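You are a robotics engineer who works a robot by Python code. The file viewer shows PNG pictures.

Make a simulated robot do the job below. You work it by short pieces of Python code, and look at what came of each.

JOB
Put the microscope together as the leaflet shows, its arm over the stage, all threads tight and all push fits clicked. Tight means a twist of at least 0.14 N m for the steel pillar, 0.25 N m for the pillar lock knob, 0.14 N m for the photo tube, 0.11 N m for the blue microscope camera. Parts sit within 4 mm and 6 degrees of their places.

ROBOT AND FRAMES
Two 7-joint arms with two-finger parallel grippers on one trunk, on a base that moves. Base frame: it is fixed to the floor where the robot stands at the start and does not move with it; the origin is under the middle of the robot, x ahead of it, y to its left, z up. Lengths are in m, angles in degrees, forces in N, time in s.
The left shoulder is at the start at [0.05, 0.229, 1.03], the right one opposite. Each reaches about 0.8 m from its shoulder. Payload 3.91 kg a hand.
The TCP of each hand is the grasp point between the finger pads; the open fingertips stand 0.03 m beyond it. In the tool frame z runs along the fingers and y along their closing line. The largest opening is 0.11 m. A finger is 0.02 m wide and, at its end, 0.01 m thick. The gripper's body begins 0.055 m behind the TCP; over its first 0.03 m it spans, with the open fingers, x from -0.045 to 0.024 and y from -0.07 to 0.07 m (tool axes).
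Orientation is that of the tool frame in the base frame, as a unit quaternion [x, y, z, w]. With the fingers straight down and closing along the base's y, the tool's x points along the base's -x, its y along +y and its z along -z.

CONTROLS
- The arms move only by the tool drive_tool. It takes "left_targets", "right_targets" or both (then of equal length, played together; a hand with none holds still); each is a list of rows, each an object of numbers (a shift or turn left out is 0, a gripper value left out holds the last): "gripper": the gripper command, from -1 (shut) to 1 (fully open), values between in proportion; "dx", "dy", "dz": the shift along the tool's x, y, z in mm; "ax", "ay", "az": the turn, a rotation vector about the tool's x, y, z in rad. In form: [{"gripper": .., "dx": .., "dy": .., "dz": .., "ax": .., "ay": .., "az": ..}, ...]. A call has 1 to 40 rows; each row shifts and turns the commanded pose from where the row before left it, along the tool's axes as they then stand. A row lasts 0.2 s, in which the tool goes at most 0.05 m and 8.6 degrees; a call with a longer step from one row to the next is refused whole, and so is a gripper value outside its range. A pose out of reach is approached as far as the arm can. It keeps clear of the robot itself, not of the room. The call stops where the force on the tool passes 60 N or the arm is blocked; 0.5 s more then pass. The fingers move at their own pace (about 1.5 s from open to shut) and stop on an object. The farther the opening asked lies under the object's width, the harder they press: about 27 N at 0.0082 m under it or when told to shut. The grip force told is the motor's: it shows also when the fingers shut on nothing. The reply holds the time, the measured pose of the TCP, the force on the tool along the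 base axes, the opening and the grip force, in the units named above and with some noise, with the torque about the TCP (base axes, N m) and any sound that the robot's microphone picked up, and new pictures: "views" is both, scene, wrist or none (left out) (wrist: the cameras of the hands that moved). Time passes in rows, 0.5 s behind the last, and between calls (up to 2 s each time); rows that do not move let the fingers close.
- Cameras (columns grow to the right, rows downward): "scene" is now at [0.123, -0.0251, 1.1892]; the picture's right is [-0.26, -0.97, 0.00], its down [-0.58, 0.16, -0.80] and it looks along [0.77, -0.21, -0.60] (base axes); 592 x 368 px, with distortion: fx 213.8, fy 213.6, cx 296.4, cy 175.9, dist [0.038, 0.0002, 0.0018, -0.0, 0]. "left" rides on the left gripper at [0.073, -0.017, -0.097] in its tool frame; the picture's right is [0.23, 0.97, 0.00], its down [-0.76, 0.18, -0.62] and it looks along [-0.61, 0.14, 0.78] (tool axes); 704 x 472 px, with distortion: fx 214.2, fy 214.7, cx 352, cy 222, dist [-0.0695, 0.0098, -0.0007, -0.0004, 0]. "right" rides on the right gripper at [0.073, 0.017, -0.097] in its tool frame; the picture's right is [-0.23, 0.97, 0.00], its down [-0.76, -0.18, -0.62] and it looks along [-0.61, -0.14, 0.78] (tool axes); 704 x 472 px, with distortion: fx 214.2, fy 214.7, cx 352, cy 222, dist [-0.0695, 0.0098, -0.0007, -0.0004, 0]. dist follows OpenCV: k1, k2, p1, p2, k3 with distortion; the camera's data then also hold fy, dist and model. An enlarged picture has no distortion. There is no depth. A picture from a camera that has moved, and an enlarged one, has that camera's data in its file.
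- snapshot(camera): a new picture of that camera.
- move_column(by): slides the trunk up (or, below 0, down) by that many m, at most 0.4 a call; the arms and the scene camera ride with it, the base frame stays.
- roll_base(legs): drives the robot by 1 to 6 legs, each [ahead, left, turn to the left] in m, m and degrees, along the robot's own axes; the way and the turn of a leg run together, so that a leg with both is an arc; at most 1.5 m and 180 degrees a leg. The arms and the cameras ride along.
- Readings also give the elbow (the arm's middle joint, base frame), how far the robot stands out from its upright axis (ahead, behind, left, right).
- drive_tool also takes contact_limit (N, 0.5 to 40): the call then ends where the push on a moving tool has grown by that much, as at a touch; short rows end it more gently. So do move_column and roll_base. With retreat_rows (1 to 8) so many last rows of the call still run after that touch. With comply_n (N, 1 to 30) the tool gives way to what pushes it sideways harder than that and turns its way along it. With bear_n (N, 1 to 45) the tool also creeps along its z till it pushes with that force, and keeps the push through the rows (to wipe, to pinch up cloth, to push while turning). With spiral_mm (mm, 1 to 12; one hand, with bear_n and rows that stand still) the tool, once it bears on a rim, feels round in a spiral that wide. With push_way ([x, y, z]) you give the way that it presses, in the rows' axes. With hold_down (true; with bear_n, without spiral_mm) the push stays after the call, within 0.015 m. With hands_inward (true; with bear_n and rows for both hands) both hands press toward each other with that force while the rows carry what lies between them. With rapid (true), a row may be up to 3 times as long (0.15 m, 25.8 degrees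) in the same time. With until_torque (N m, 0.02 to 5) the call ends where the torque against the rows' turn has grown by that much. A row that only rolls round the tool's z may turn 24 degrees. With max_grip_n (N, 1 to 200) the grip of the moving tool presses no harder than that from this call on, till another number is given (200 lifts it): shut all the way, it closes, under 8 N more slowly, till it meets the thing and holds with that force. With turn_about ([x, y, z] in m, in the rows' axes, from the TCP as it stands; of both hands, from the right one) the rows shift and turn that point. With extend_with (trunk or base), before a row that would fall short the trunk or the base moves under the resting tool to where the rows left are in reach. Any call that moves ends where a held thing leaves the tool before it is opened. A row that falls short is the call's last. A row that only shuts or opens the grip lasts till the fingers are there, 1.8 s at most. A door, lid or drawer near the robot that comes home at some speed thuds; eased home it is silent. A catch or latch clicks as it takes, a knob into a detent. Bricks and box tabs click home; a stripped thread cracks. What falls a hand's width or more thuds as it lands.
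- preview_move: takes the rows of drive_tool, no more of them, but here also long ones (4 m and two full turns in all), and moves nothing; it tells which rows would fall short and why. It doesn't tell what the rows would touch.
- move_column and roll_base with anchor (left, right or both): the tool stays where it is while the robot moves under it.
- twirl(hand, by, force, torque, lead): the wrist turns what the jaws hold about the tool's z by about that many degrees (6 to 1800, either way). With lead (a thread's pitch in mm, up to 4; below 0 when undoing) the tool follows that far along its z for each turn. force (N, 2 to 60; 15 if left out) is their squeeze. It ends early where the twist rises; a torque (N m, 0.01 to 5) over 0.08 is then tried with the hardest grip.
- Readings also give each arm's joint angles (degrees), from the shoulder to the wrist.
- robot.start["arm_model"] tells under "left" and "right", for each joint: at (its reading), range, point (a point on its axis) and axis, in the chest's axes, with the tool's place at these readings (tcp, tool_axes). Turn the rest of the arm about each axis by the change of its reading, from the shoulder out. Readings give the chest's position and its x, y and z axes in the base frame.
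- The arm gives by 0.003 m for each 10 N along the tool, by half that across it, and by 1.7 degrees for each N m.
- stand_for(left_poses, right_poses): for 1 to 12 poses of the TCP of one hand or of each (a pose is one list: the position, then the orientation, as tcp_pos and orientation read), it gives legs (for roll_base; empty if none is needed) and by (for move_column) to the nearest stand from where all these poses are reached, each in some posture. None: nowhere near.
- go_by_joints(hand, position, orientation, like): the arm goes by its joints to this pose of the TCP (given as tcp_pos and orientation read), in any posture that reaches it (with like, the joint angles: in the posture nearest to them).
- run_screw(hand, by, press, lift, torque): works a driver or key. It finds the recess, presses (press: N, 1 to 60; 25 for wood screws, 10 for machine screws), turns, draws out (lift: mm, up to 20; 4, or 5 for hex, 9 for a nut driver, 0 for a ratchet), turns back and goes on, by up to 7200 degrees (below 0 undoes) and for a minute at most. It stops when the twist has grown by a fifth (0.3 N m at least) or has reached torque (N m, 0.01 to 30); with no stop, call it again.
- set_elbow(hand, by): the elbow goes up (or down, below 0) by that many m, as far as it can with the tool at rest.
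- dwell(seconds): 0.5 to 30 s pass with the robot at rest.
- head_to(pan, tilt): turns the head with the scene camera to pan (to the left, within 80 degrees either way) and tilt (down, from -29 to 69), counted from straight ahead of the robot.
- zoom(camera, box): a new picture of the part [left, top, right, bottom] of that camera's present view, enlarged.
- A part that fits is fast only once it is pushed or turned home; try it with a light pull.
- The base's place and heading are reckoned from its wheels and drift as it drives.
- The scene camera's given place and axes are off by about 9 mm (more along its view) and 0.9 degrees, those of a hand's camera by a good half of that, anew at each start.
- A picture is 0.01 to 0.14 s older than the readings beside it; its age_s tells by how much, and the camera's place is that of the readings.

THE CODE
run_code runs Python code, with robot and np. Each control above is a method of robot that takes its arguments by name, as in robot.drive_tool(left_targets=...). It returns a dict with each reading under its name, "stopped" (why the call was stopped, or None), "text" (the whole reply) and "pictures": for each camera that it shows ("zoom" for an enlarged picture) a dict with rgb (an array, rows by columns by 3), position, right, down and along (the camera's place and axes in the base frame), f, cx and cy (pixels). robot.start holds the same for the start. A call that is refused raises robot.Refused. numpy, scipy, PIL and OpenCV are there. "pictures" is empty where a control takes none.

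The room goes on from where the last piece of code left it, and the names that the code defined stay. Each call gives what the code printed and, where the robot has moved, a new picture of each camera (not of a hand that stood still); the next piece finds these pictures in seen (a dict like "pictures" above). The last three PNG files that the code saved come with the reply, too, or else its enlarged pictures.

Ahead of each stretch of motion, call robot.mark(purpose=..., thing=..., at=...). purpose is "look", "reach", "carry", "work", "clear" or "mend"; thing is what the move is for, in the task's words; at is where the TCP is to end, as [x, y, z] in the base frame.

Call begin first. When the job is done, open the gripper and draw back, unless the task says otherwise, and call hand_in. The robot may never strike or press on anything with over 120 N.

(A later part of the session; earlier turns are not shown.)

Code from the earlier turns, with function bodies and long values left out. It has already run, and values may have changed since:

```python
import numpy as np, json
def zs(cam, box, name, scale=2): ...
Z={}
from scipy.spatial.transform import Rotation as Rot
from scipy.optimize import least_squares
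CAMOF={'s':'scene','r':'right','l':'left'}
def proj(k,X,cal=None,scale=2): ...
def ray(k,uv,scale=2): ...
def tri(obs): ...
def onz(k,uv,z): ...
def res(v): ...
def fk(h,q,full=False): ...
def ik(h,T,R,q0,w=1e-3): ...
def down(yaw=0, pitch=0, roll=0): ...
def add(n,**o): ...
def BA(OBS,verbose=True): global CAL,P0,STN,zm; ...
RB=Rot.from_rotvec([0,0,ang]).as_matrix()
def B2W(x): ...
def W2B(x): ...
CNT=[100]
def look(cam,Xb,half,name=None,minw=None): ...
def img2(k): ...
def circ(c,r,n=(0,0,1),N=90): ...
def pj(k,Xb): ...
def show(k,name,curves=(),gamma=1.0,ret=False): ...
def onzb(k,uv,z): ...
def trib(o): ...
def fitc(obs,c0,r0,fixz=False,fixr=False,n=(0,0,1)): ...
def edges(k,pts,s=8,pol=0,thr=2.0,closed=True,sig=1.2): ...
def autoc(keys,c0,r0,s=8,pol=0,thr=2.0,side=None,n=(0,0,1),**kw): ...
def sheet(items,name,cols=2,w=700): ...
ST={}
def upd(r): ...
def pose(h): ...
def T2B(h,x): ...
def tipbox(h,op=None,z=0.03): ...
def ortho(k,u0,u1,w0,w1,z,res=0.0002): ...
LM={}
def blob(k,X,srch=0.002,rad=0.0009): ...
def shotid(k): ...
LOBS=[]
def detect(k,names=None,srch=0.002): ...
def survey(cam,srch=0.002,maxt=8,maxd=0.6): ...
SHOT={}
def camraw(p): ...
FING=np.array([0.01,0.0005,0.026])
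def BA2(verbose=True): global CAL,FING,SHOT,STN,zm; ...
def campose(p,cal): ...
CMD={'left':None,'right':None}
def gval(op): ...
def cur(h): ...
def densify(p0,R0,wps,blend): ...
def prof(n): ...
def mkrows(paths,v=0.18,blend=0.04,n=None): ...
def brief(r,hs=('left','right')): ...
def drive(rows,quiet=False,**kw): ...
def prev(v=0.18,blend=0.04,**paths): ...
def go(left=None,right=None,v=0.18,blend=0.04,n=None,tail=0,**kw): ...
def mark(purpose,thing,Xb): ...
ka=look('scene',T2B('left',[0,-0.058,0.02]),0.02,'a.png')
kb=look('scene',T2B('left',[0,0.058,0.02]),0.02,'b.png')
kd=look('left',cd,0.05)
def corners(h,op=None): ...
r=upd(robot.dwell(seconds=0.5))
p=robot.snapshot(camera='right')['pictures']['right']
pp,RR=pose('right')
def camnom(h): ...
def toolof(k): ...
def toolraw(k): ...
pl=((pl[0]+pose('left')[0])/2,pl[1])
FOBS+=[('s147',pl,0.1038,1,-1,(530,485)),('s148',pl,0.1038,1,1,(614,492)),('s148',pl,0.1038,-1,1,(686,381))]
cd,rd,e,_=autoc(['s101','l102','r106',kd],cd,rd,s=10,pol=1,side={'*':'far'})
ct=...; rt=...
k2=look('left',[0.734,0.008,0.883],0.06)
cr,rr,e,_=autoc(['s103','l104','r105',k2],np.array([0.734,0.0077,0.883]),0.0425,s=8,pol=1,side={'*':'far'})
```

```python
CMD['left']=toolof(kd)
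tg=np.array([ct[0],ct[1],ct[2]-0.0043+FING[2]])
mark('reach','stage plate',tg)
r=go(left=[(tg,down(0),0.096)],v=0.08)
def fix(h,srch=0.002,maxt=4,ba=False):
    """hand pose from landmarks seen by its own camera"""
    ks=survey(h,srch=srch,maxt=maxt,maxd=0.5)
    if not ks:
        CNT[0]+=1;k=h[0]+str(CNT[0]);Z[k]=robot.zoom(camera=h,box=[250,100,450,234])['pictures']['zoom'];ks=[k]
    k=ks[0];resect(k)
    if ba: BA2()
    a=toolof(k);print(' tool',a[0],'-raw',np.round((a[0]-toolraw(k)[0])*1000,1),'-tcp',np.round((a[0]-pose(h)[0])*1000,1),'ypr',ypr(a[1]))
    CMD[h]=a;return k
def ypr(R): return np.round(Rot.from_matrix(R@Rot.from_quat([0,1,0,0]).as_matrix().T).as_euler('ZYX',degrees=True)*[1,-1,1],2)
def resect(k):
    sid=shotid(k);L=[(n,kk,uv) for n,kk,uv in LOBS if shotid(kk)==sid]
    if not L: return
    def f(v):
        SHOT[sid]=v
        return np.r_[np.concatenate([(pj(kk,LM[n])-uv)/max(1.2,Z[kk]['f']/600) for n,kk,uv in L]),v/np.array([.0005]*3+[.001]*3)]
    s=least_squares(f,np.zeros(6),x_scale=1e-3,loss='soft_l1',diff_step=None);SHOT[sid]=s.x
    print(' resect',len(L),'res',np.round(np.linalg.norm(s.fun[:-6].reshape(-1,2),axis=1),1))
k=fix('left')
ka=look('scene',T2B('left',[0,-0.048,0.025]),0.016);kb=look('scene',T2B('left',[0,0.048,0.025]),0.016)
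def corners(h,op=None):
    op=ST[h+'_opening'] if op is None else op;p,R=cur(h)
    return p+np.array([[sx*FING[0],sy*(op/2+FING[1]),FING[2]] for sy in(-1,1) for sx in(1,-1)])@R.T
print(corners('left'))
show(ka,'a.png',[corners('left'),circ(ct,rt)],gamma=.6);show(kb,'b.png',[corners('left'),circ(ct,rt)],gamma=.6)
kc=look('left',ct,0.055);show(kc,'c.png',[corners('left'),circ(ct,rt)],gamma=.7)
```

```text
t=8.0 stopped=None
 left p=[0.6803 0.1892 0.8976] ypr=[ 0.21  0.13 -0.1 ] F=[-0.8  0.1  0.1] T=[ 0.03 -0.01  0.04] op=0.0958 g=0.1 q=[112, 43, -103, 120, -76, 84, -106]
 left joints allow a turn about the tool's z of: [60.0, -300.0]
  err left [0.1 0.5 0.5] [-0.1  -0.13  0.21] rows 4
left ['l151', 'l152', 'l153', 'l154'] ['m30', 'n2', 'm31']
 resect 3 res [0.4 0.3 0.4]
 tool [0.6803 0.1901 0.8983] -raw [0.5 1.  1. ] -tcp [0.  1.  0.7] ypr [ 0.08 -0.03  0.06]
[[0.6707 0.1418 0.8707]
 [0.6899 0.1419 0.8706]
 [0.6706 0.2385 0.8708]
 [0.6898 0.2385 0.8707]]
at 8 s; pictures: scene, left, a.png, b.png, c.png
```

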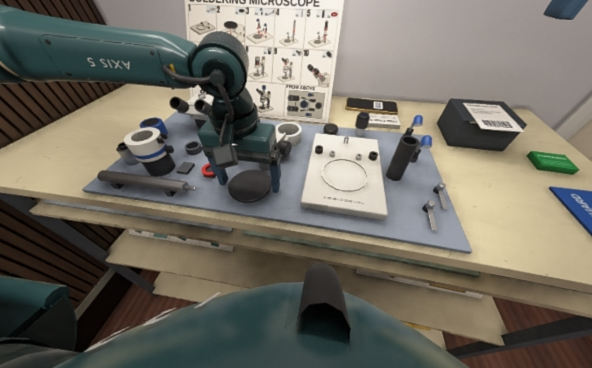

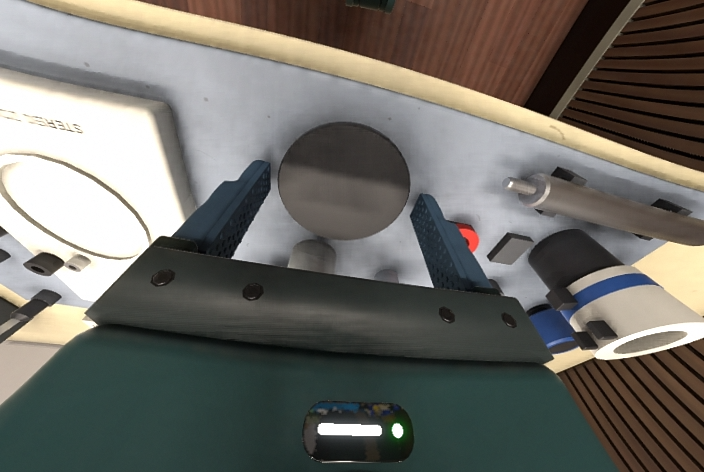

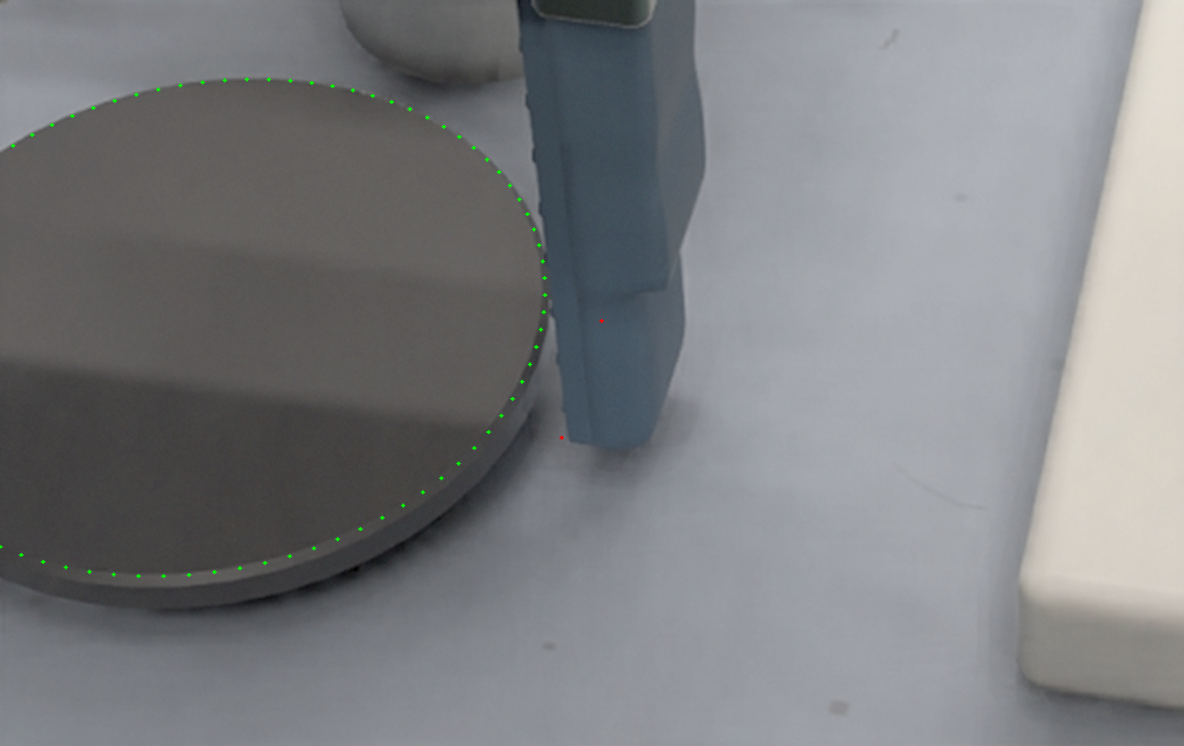

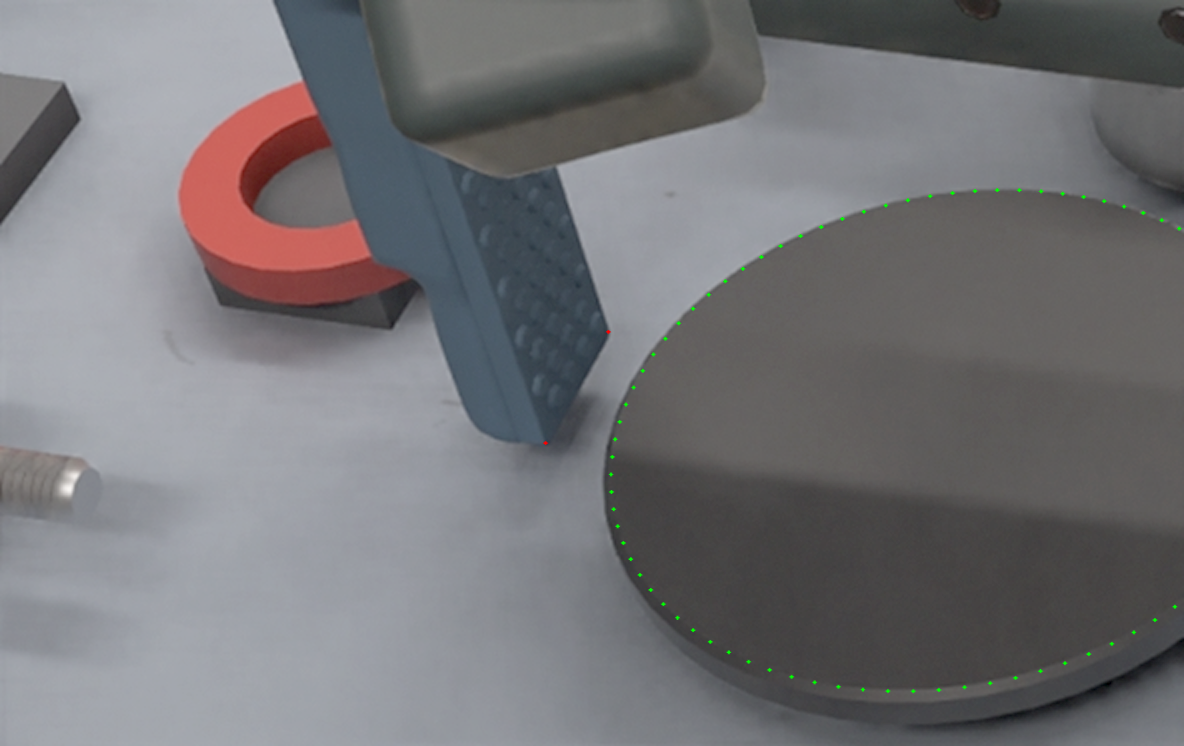

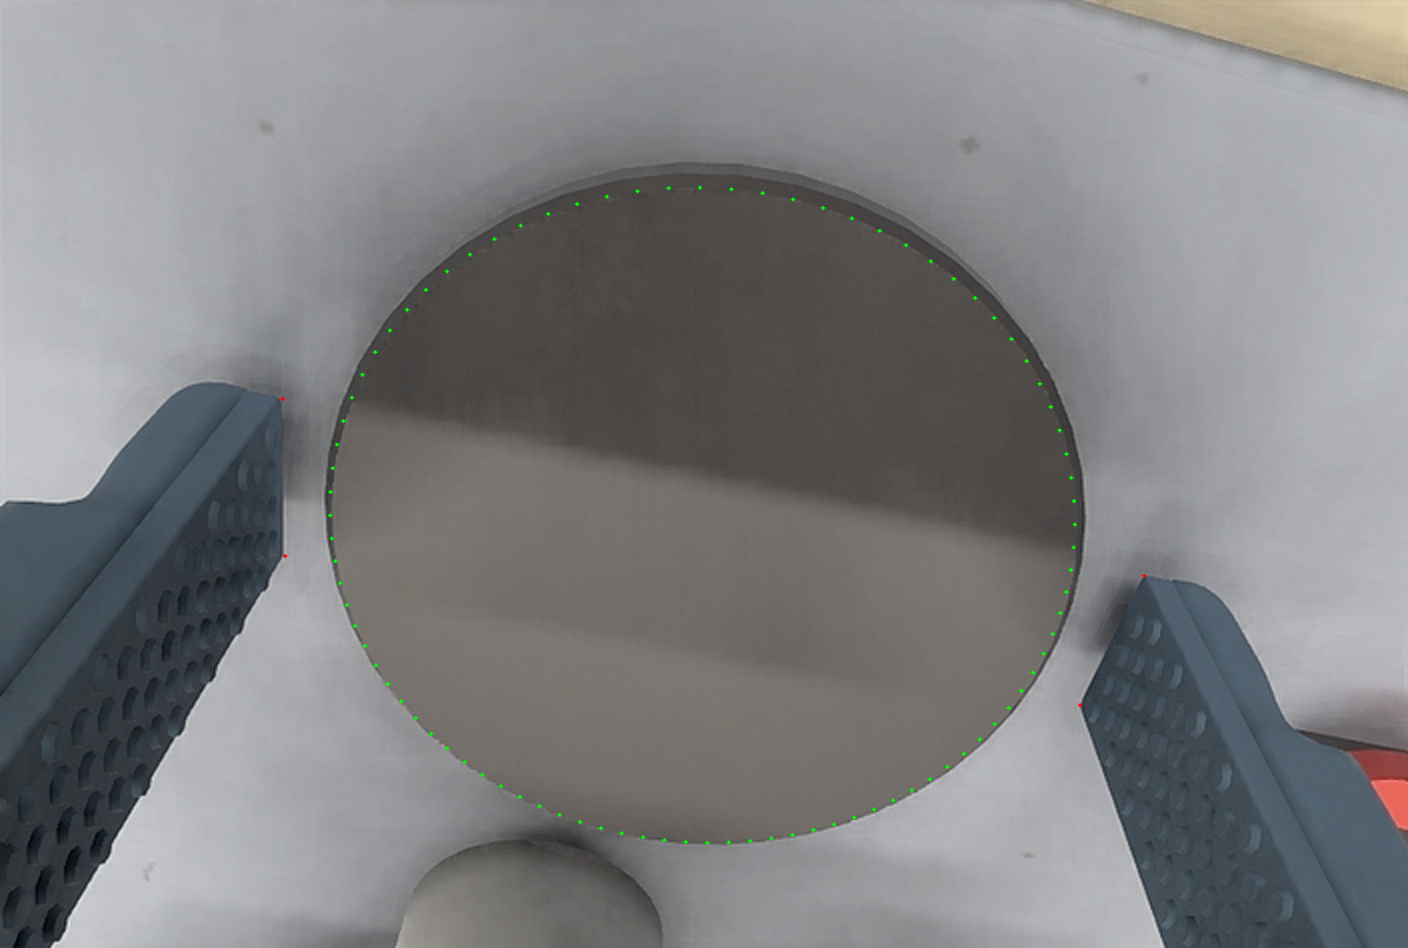

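```python
def grip(h,op,pre=None,**kw):
    rows=[]
    if pre is not None: rows=mkrows({h:[pre]},n=1)[0][h]
    keep=CMD[h] if pre is None else (np.array(pre[0]),pre[1])
    r=drive({h:rows+[dict(gripper=gval(op))]},**kw)
    if not r['stopped']: CMD[h]=keep
    return r
r=grip('left',0.077,pre=(tg,down(0)))
k=fix('left',maxt=3)
kc=look('left',ct,0.055)
pts=[(e) for e in edges(kc,circ(ct,rt),6,0)]
print(autoc([kc],ct,rt,s=6,pol=-1,fixz=True,thr=1,side={'*':'near'})[:3])
show(kc,'a.png',[corners('left'),circ(ct,rt)],gamma=.7)
```

```text
t=9.2 stopped=None
 left p=[0.6808 0.1891 0.8966] ypr=[-0.37 -0.    0.  ] F=[-1.   0.4  0.5] T=[0.03 0.02 0.01] op=0.083 g=16.0 q=[111, 43, -103, 120, -76, 84, -106]
 left joints allow a turn about the tool's z of: [60.0, -290.0]
left ['l158', 'l159', 'l160'] ['m30', 'n2', 'm24']
 resect 3 res [0.1 0.5 0.4]
 tool [0.6802 0.1894 0.8973] -raw [-0.4 -0.7 -0.9] -tcp [-0.6  0.3  0.7] ypr [-0.47  0.02 -0.03]
(array([0.6803, 0.1895, 0.8738]), np.float64(0.04128384756515696), np.float64(0.05730017828486083))
at 9 s; pictures: scene, left, a.png
```

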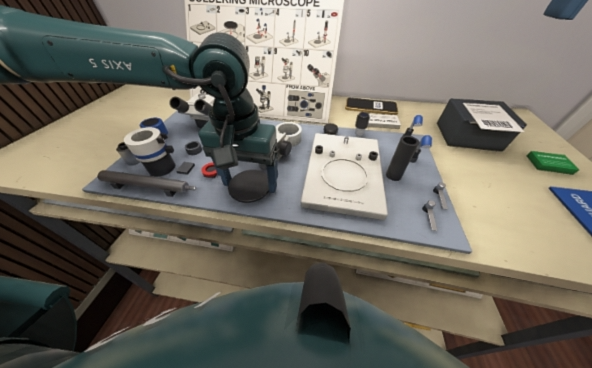

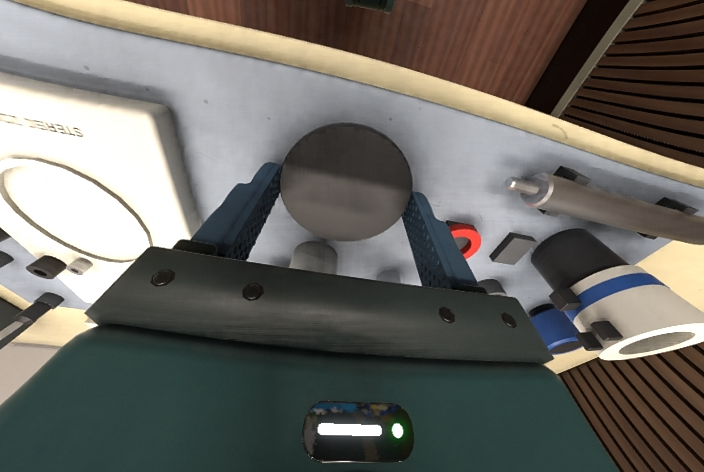

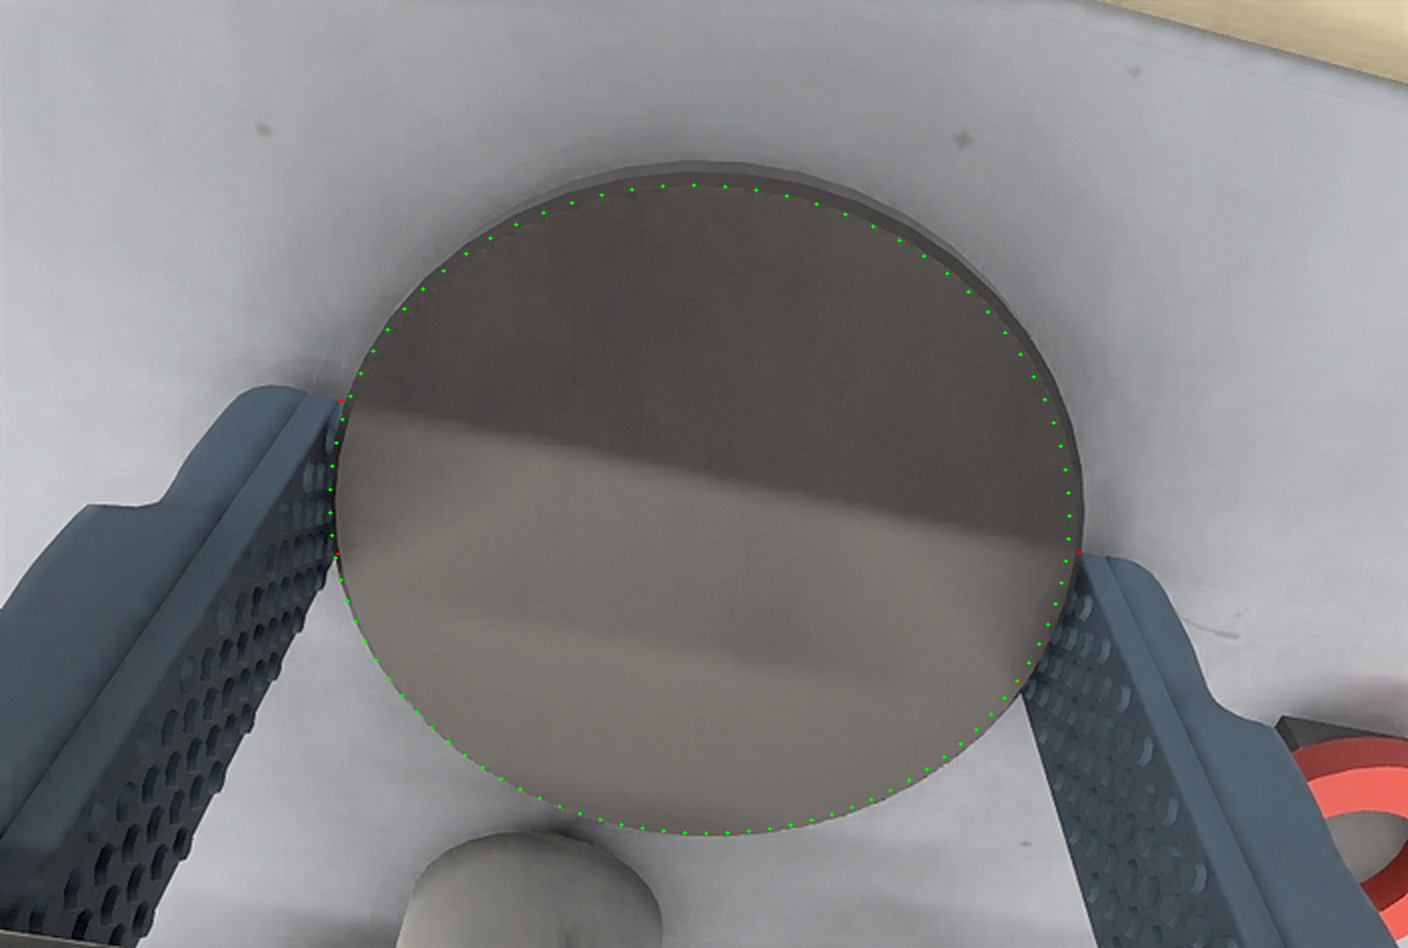

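```python
mark('carry','stage plate',[cr[0],cr[1],0.911])
r=go(left=[([0.680,0.189,0.935],down(0)),([0.70,0.07,0.94],None),([cr[0],cr[1],0.938],None),([cr[0],cr[1],0.9216],None)],v=0.14,blend=0.03)
k=fix('left',maxt=4)
p,R=cur('left');dc=p+R@np.array([0,0,0.0235])
kc=look('left',dc-[0,0,0.01],0.06);ks=look('scene',dc-[0,0,0.01],0.06)
a=autoc([kc,ks],dc,rt,s=6,pol=0,thr=1,side={'*':'far'});print(dc,a[:3])
show(kc,'a.png',[circ(dc,rt),circ(cr,rr)],gamma=.8);show(ks,'b.png',[circ(dc,rt),circ(cr,rr),circ(dc-[0,0,0.005],0.042)],gamma=.7)
```

```text
t=12.1 stopped=None
 left p=[0.7358 0.0079 0.9197] ypr=[ 0.1 -0.   0. ] F=[ 0.4  0.3 -0.2] T=[-0.   -0.02  0.  ] op=0.083 g=15.9 q=[110, 8, -99, 87, -70, 85, -103]
 left joints allow a turn about the tool's z of: [70.0, -310.0]
  err left [ 1.5 -0.5 -1.9] [0.  0.  0.1] rows 12
left ['l162', 'l163', 'l164', 'l165'] ['m30', 'm31', 'm23', 'm24']
 resect 4 res [0.8 0.5 0.9 0.3]
 tool [0.7355 0.0087 0.9199] -raw [-0.4 -0.2  0.4] -tcp [-0.3  0.7  0.2] ypr [ 0.02 -0.08  0.09]
[0.7355 0.0087 0.8964] (array([0.735 , 0.0087, 0.8965]), np.float64(0.041802613760225184), np.float64(0.0799163160064263))
at 12 s; pictures: scene, left, a.png, b.png
```

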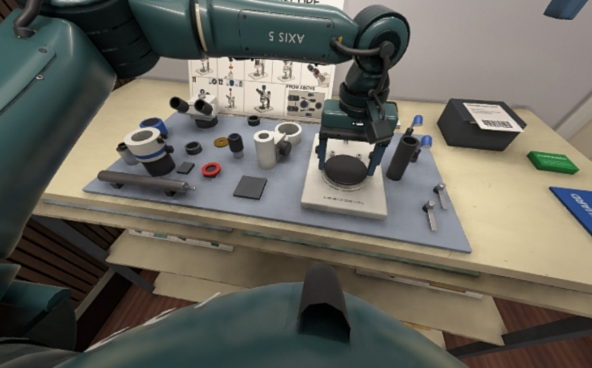

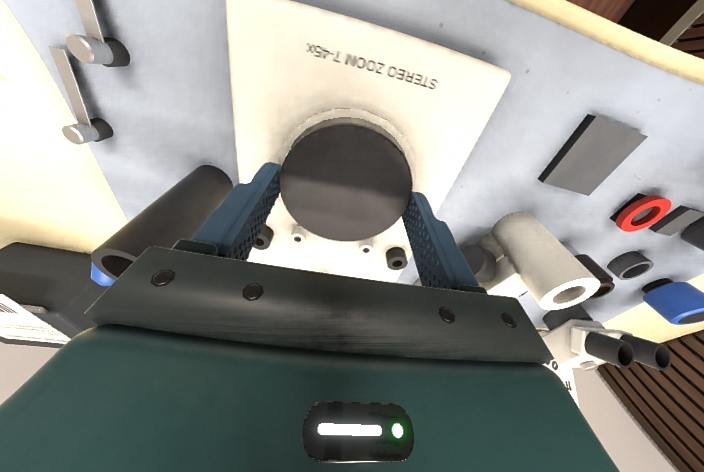

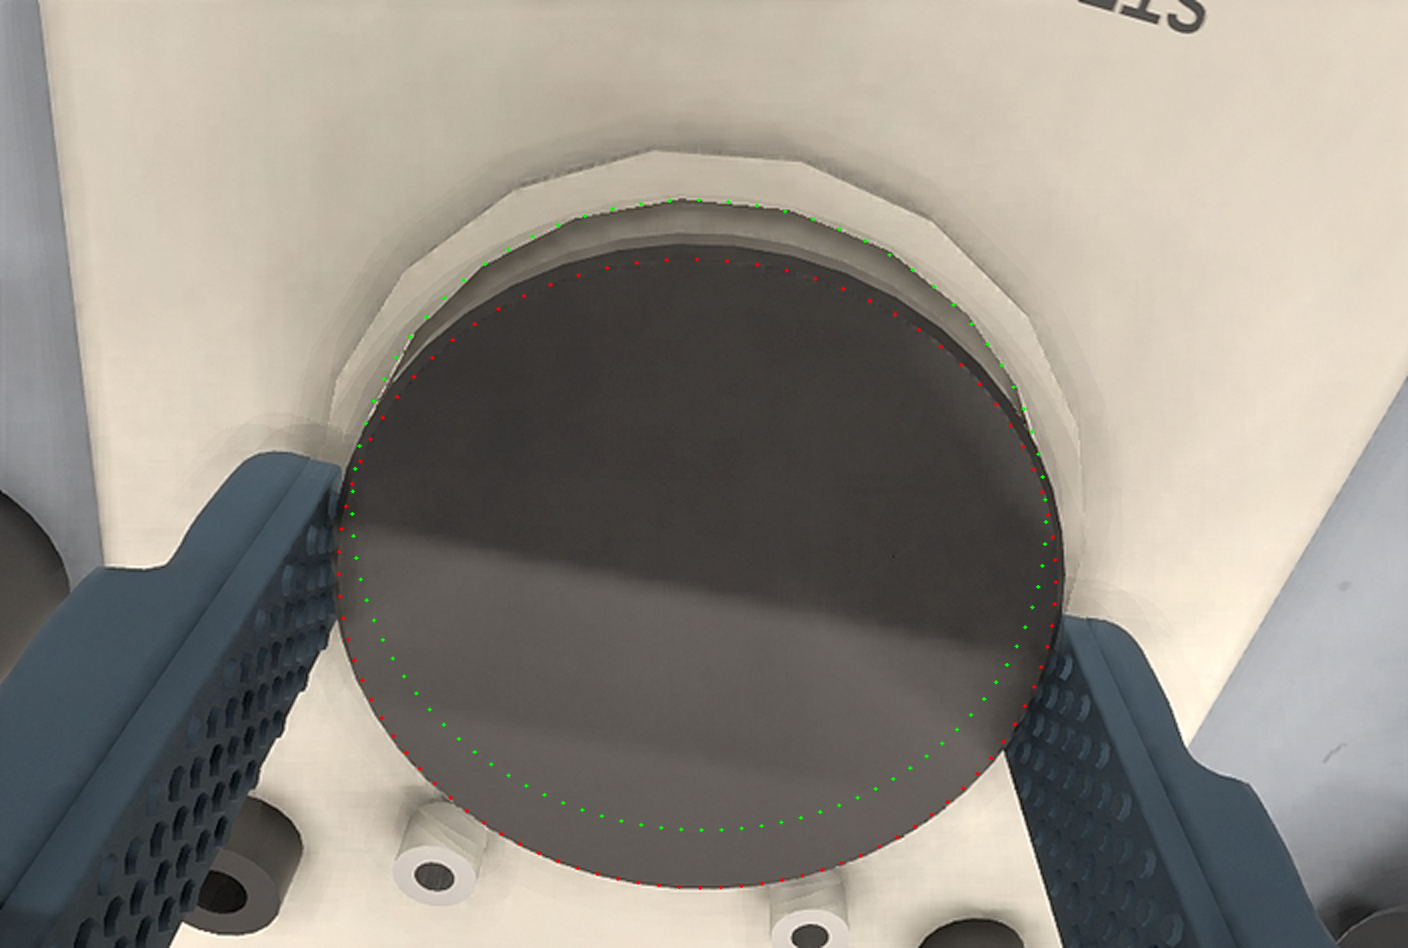

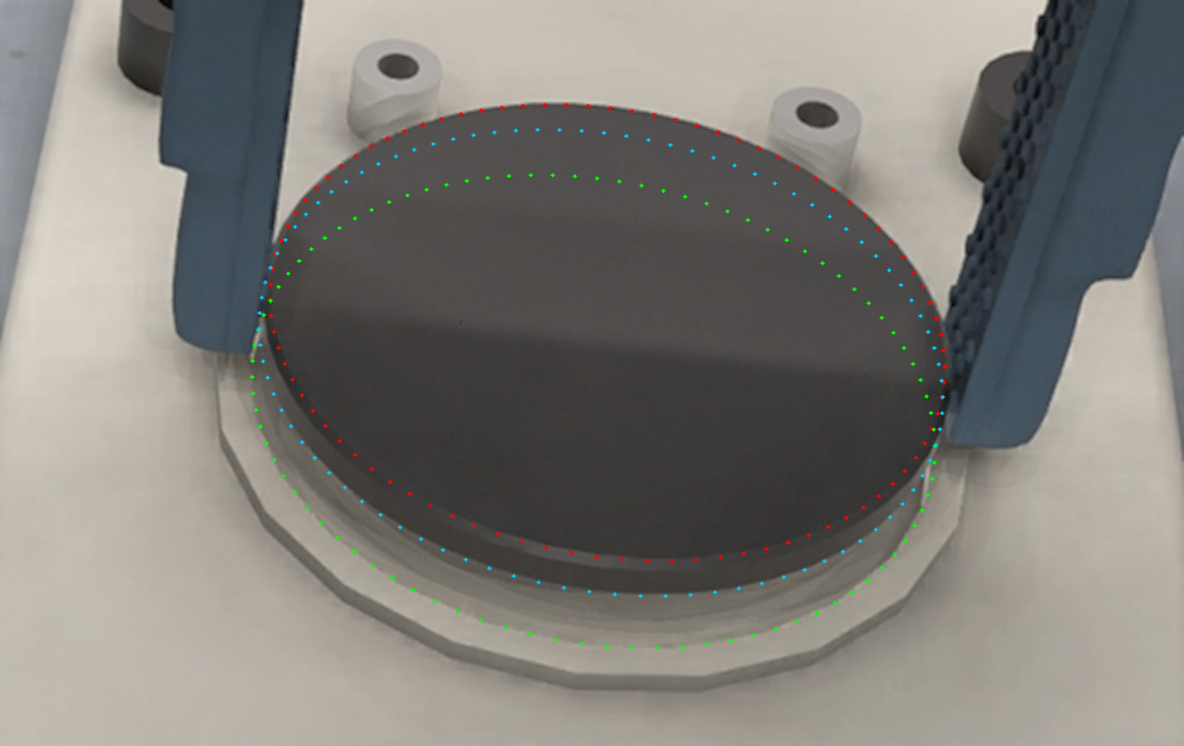

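```python
c1=autoc([kc],cr,rr,s=6,pol=1,side={'*':'near'},fixz=True,fixr=True);print(c1[:3])
o1=autoc(['s103','l104','r105',k2],cr,rr,s=6,pol=1,side={'*':'far'})[3]
o1[kc]=[e for e in c1[3][kc] if e[1]<380]
cr2,rr2,e=fitc(o1,cr,rr);print(cr2,rr2,e)
r=go(left=[([cr2[0],cr2[1],0.9165],down(0)),([cr2[0],cr2[1],0.9105],None)],n=5,blend=0.002,contact_limit=4)
k=fix('left',maxt=3)
p,R=cur('left');dc=p+R@np.array([0,0,0.0235])
kc=look('left',dc,0.06);ks=look('scene',dc,0.06)
show(kc,'a.png',[circ(dc,rt)],gamma=.8);show(ks,'b.png',[circ(dc,rt)],gamma=.7)
```

```text
(array([0.7344, 0.0088, 0.8841]), np.float64(0.04239684481846746), np.float64(0.14765969098181675))
[0.7343 0.0084 0.8845] 0.042280267887066084 0.18626502733916034
t=13.8 stopped=stopped in row 5 (left hand): the force on the tool changed by as much as was asked; the commanded pose now lies on the row's line, as far along as the tool got
 left p=[0.7339 0.0055 0.9124] ypr=[ 0.1 -0.   0. ] F=[-0.3  0.7  0.1] T=[-0.05  0.02  0.01] op=0.083 g=16.7 q=[109, 8, -100, 88, -71, 84, -103]
 left joints allow a turn about the tool's z of: [70.0, -310.0] | stopped in row 5 (left hand): the force on the tool changed by as much as was asked; the commanded pose now lies on the row's line, as far along as the tool got
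left ['l168', 'l169', 'l170'] ['m30', 'm31', 'm23']
 resect 3 res [0.4 0.3 0.3]
 tool [0.7337 0.0075 0.9137] -raw [ 0.2  0.1 -0.5] -tcp [-0.2  2.   1.3] ypr [ 0.13 -0.01  0.07]
at 14 s; pictures: scene, left, a.png, b.png
```

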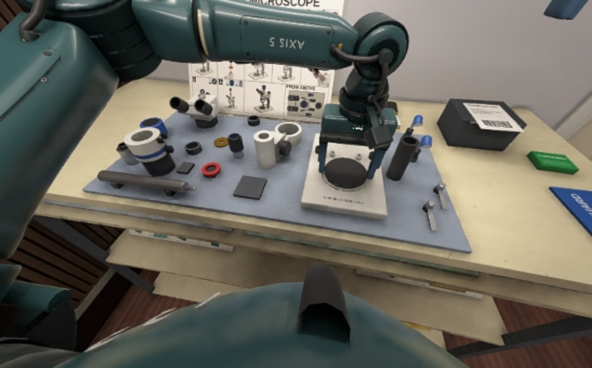

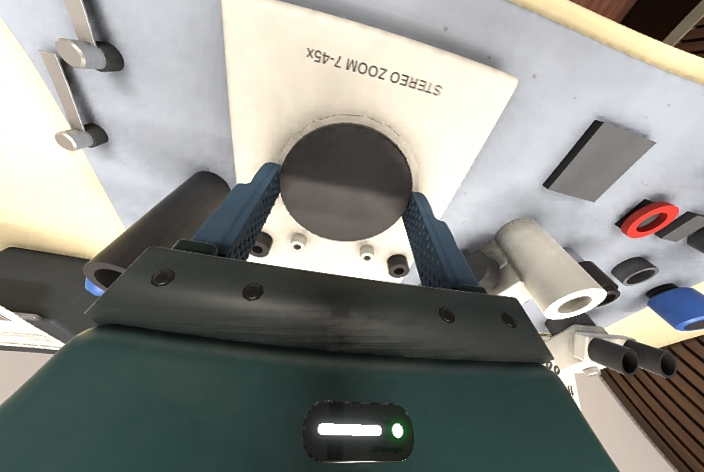

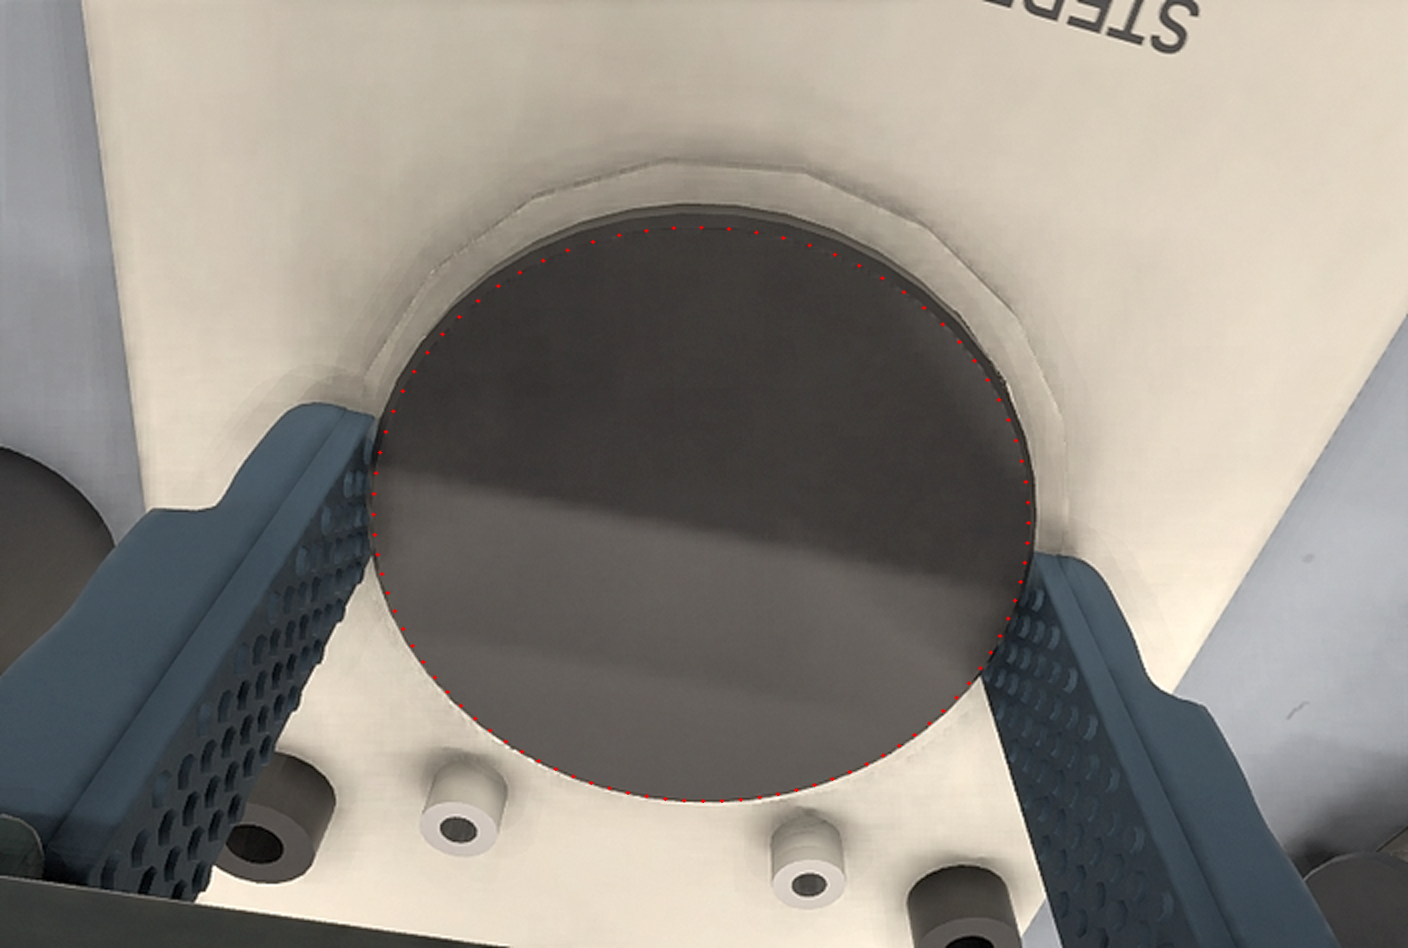

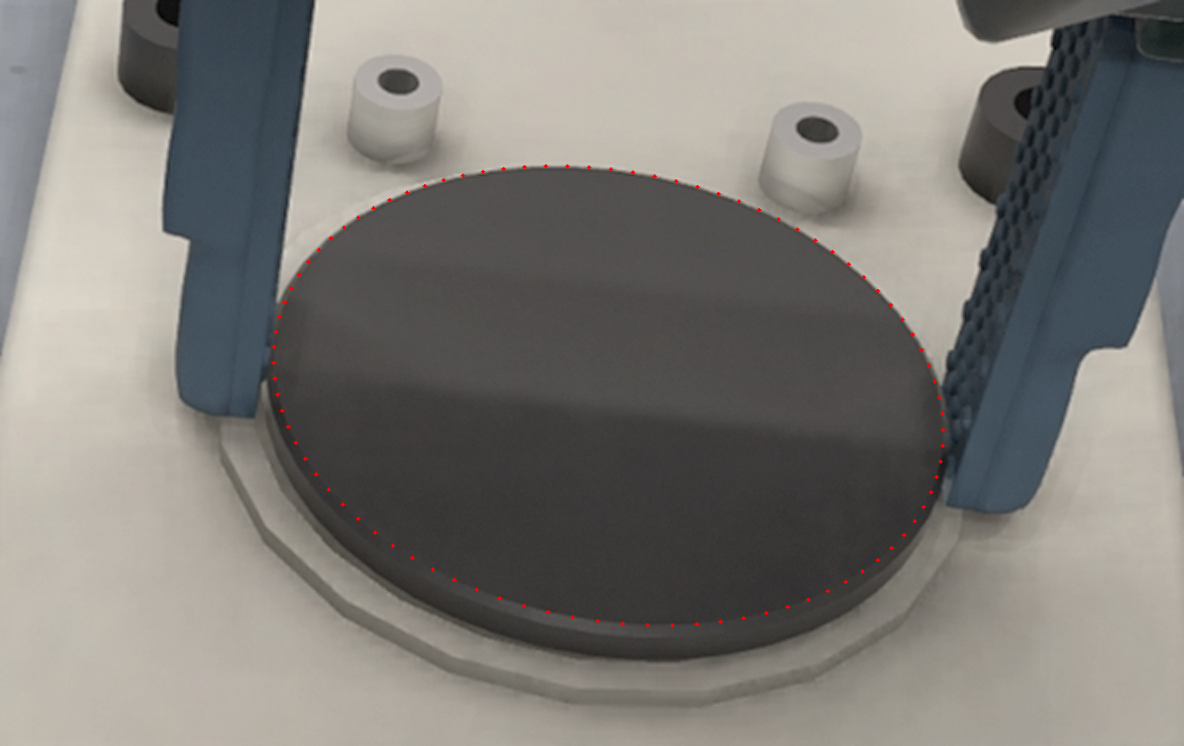

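```python
r=go(left=[([cr2[0],cr2[1],0.9138],cur('left')[1]),([cr2[0],cr2[1],0.9105],None)],n=6,blend=0.0005,contact_limit=5)
k=fix('left',maxt=3)
p,R=cur('left');dc=p+R@np.array([0,0,0.0235])
ks=look('scene',dc,0.06)
show(ks,'b.png',[circ(dc,rt)],gamma=.7)
```

```text
t=15.6 stopped=stopped in row 6 (left hand): the force on the tool changed by as much as was asked; the commanded pose now lies on the row's line, as far along as the tool got
 left p=[0.7333 0.008  0.9129] ypr=[ 0.1 -0.   0. ] F=[ 0.1 -0.2  0.3] T=[-0.02  0.06 -0.01] op=0.083 g=16.0 q=[109, 8, -100, 88, -71, 84, -103]
 left joints allow a turn about the tool's z of: [70.0, -310.0] | stopped in row 6 (left hand): the force on the tool changed by as much as was asked; the commanded pose now lies on the row's line, as far along as the tool got
left ['l173', 'l174', 'l175'] ['m30', 'm31', 'm23']
 resect 3 res [0.6 0.4 0.3]
 tool [0.7345 0.0082 0.9137] -raw [ 0.1  0.  -0.7] -tcp [1.1 0.2 0.8] ypr [0.06 0.08 0.1 ]
at 16 s; pictures: scene, b.png
```

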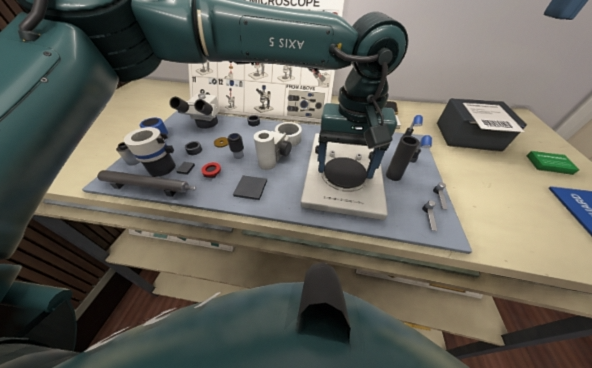

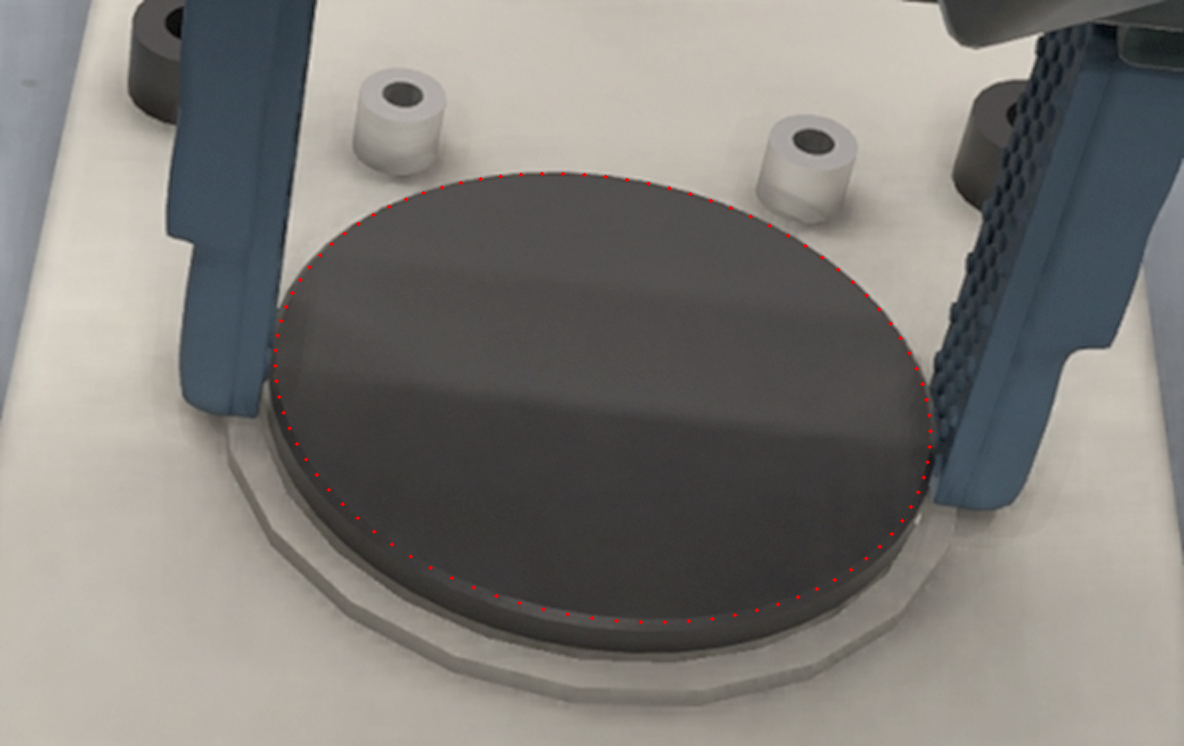

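```python
mark('work','stage plate',[cr[0],cr[1],0.911])
r=drive({'left':[dict(dz=0.0)]*5},bear_n=10,comply_n=2)
k=fix('left',maxt=3)
p,R=cur('left');dc=p+R@np.array([0,0,0.0235])
ks=look('scene',dc,0.06);ks2=look('scene',dc+[-0.02,-0.04,0],0.01)
show(ks,'a.png',[circ(dc,rt)],gamma=.7);show(ks2,'b.png',[corners('left')],gamma=.7)
```

```text
t=16.8 stopped=None
 left p=[0.7334 0.0081 0.9129] ypr=[ 0.1   0.13 -0.1 ] F=[ 0.3  0.8 10.6] T=[0.36 0.1  0.01] op=0.083 g=16.3 q=[109, 8, -99, 88, -71, 84, -103]
 left_mean force: [-0.52, 0.01, 8.97] | right_mean force: [-0.08, 0.08, -0.18] | left joints allow a turn about the tool's z of: [70.0, -310.0]
left ['l177', 'l178', 'l179'] ['m30', 'm31', 'm23']
 resect 3 res [0.6 0.4 0.3]
 tool [0.7345 0.0082 0.9137] -raw [ 0.2  0.1 -0.7] -tcp [1.1 0.1 0.8] ypr [0.03 0.13 0.03]
at 17 s; pictures: scene, a.png, b.png
```

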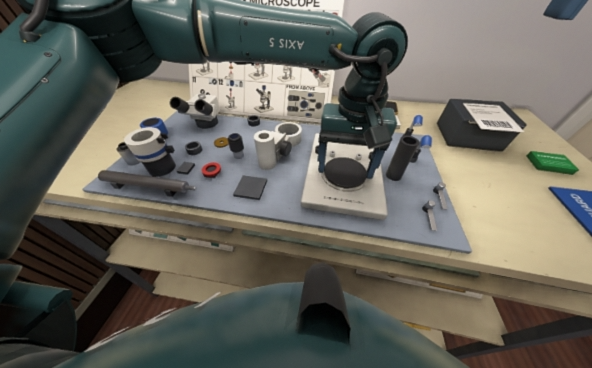

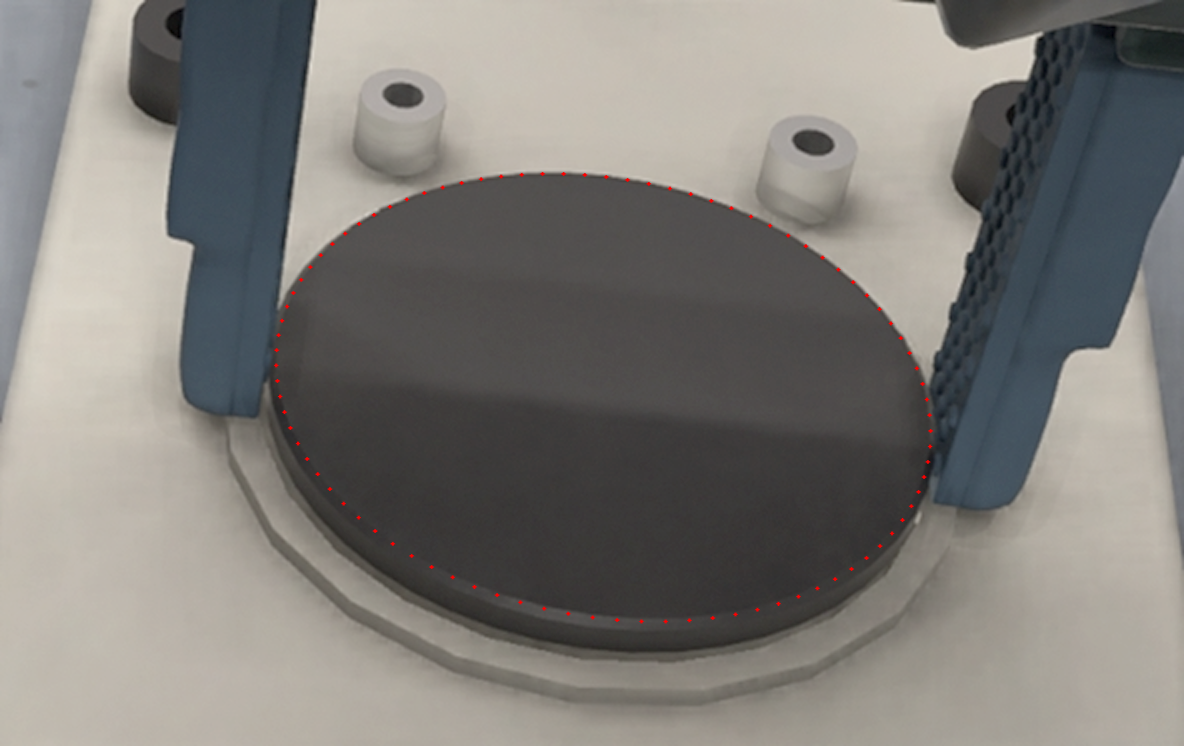

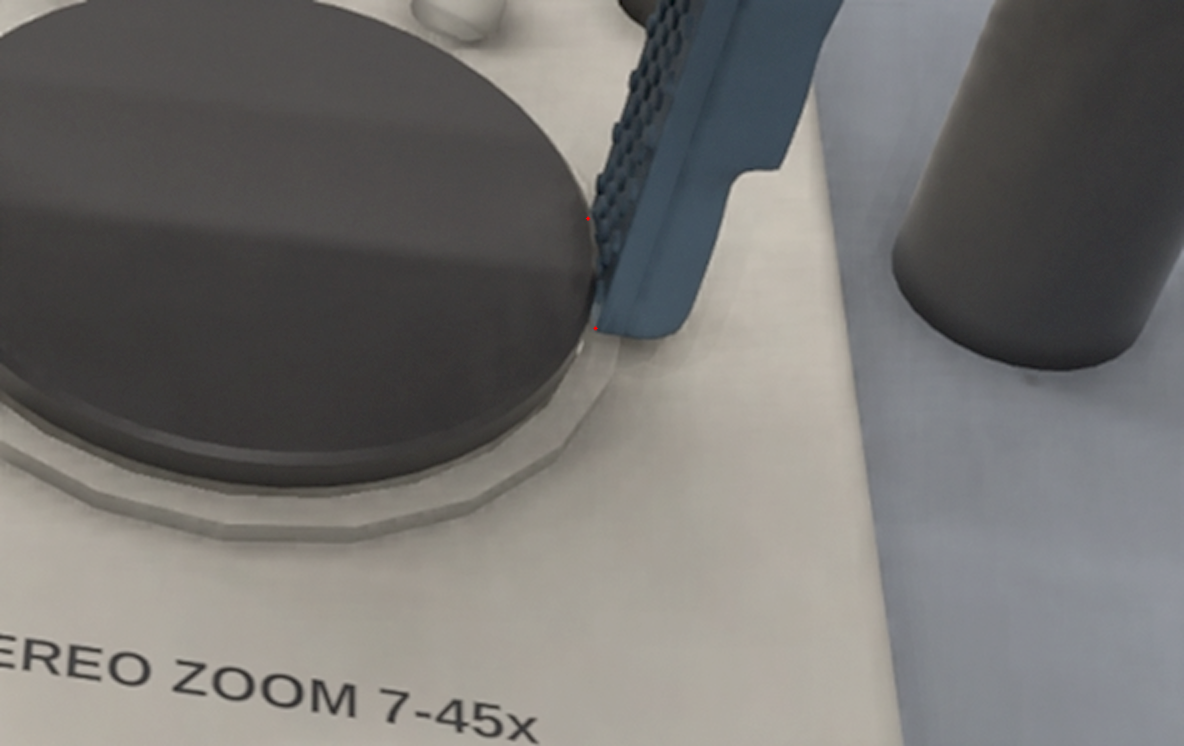

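```python
mark('clear','stage plate',[cr[0],cr[1],0.93])
r=drive({'left':[dict(gripper=gval(0.092))]})
ks=look('scene',dc,0.06);kc=look('left',dc,0.06)
d0=np.array([cr2[0],cr2[1],0.8875])
a=autoc([kc,ks],d0-[0,0,0.0007],0.042,s=12,pol=1,thr=1,side={'*':'far'});print(a[:3])
show(ks,'a.png',[circ(d0,rt)],gamma=.7);show(kc,'b.png',[circ(d0,rt)],gamma=.7)
```

```text
t=17.7 stopped=None
 left p=[0.7333 0.008  0.9129] ypr=[ 0.1 -0.   0. ] F=[-0.1 -0.2  0.4] T=[-0.   -0.02 -0.03] op=0.0921 g=0.0 q=[109, 8, -99, 88, -71, 84, -103]
 left_mean force: [-0.15, 0.09, -0.34] | right_mean force: [0.35, -0.12, 0.26] | left joints allow a turn about the tool's z of: [70.0, -310.0]
(array([0.7363, 0.0087, 0.8845]), np.float64(0.04237196394597939), np.float64(0.18206326880909818))
at 18 s; pictures: scene, left, a.png, b.png
```

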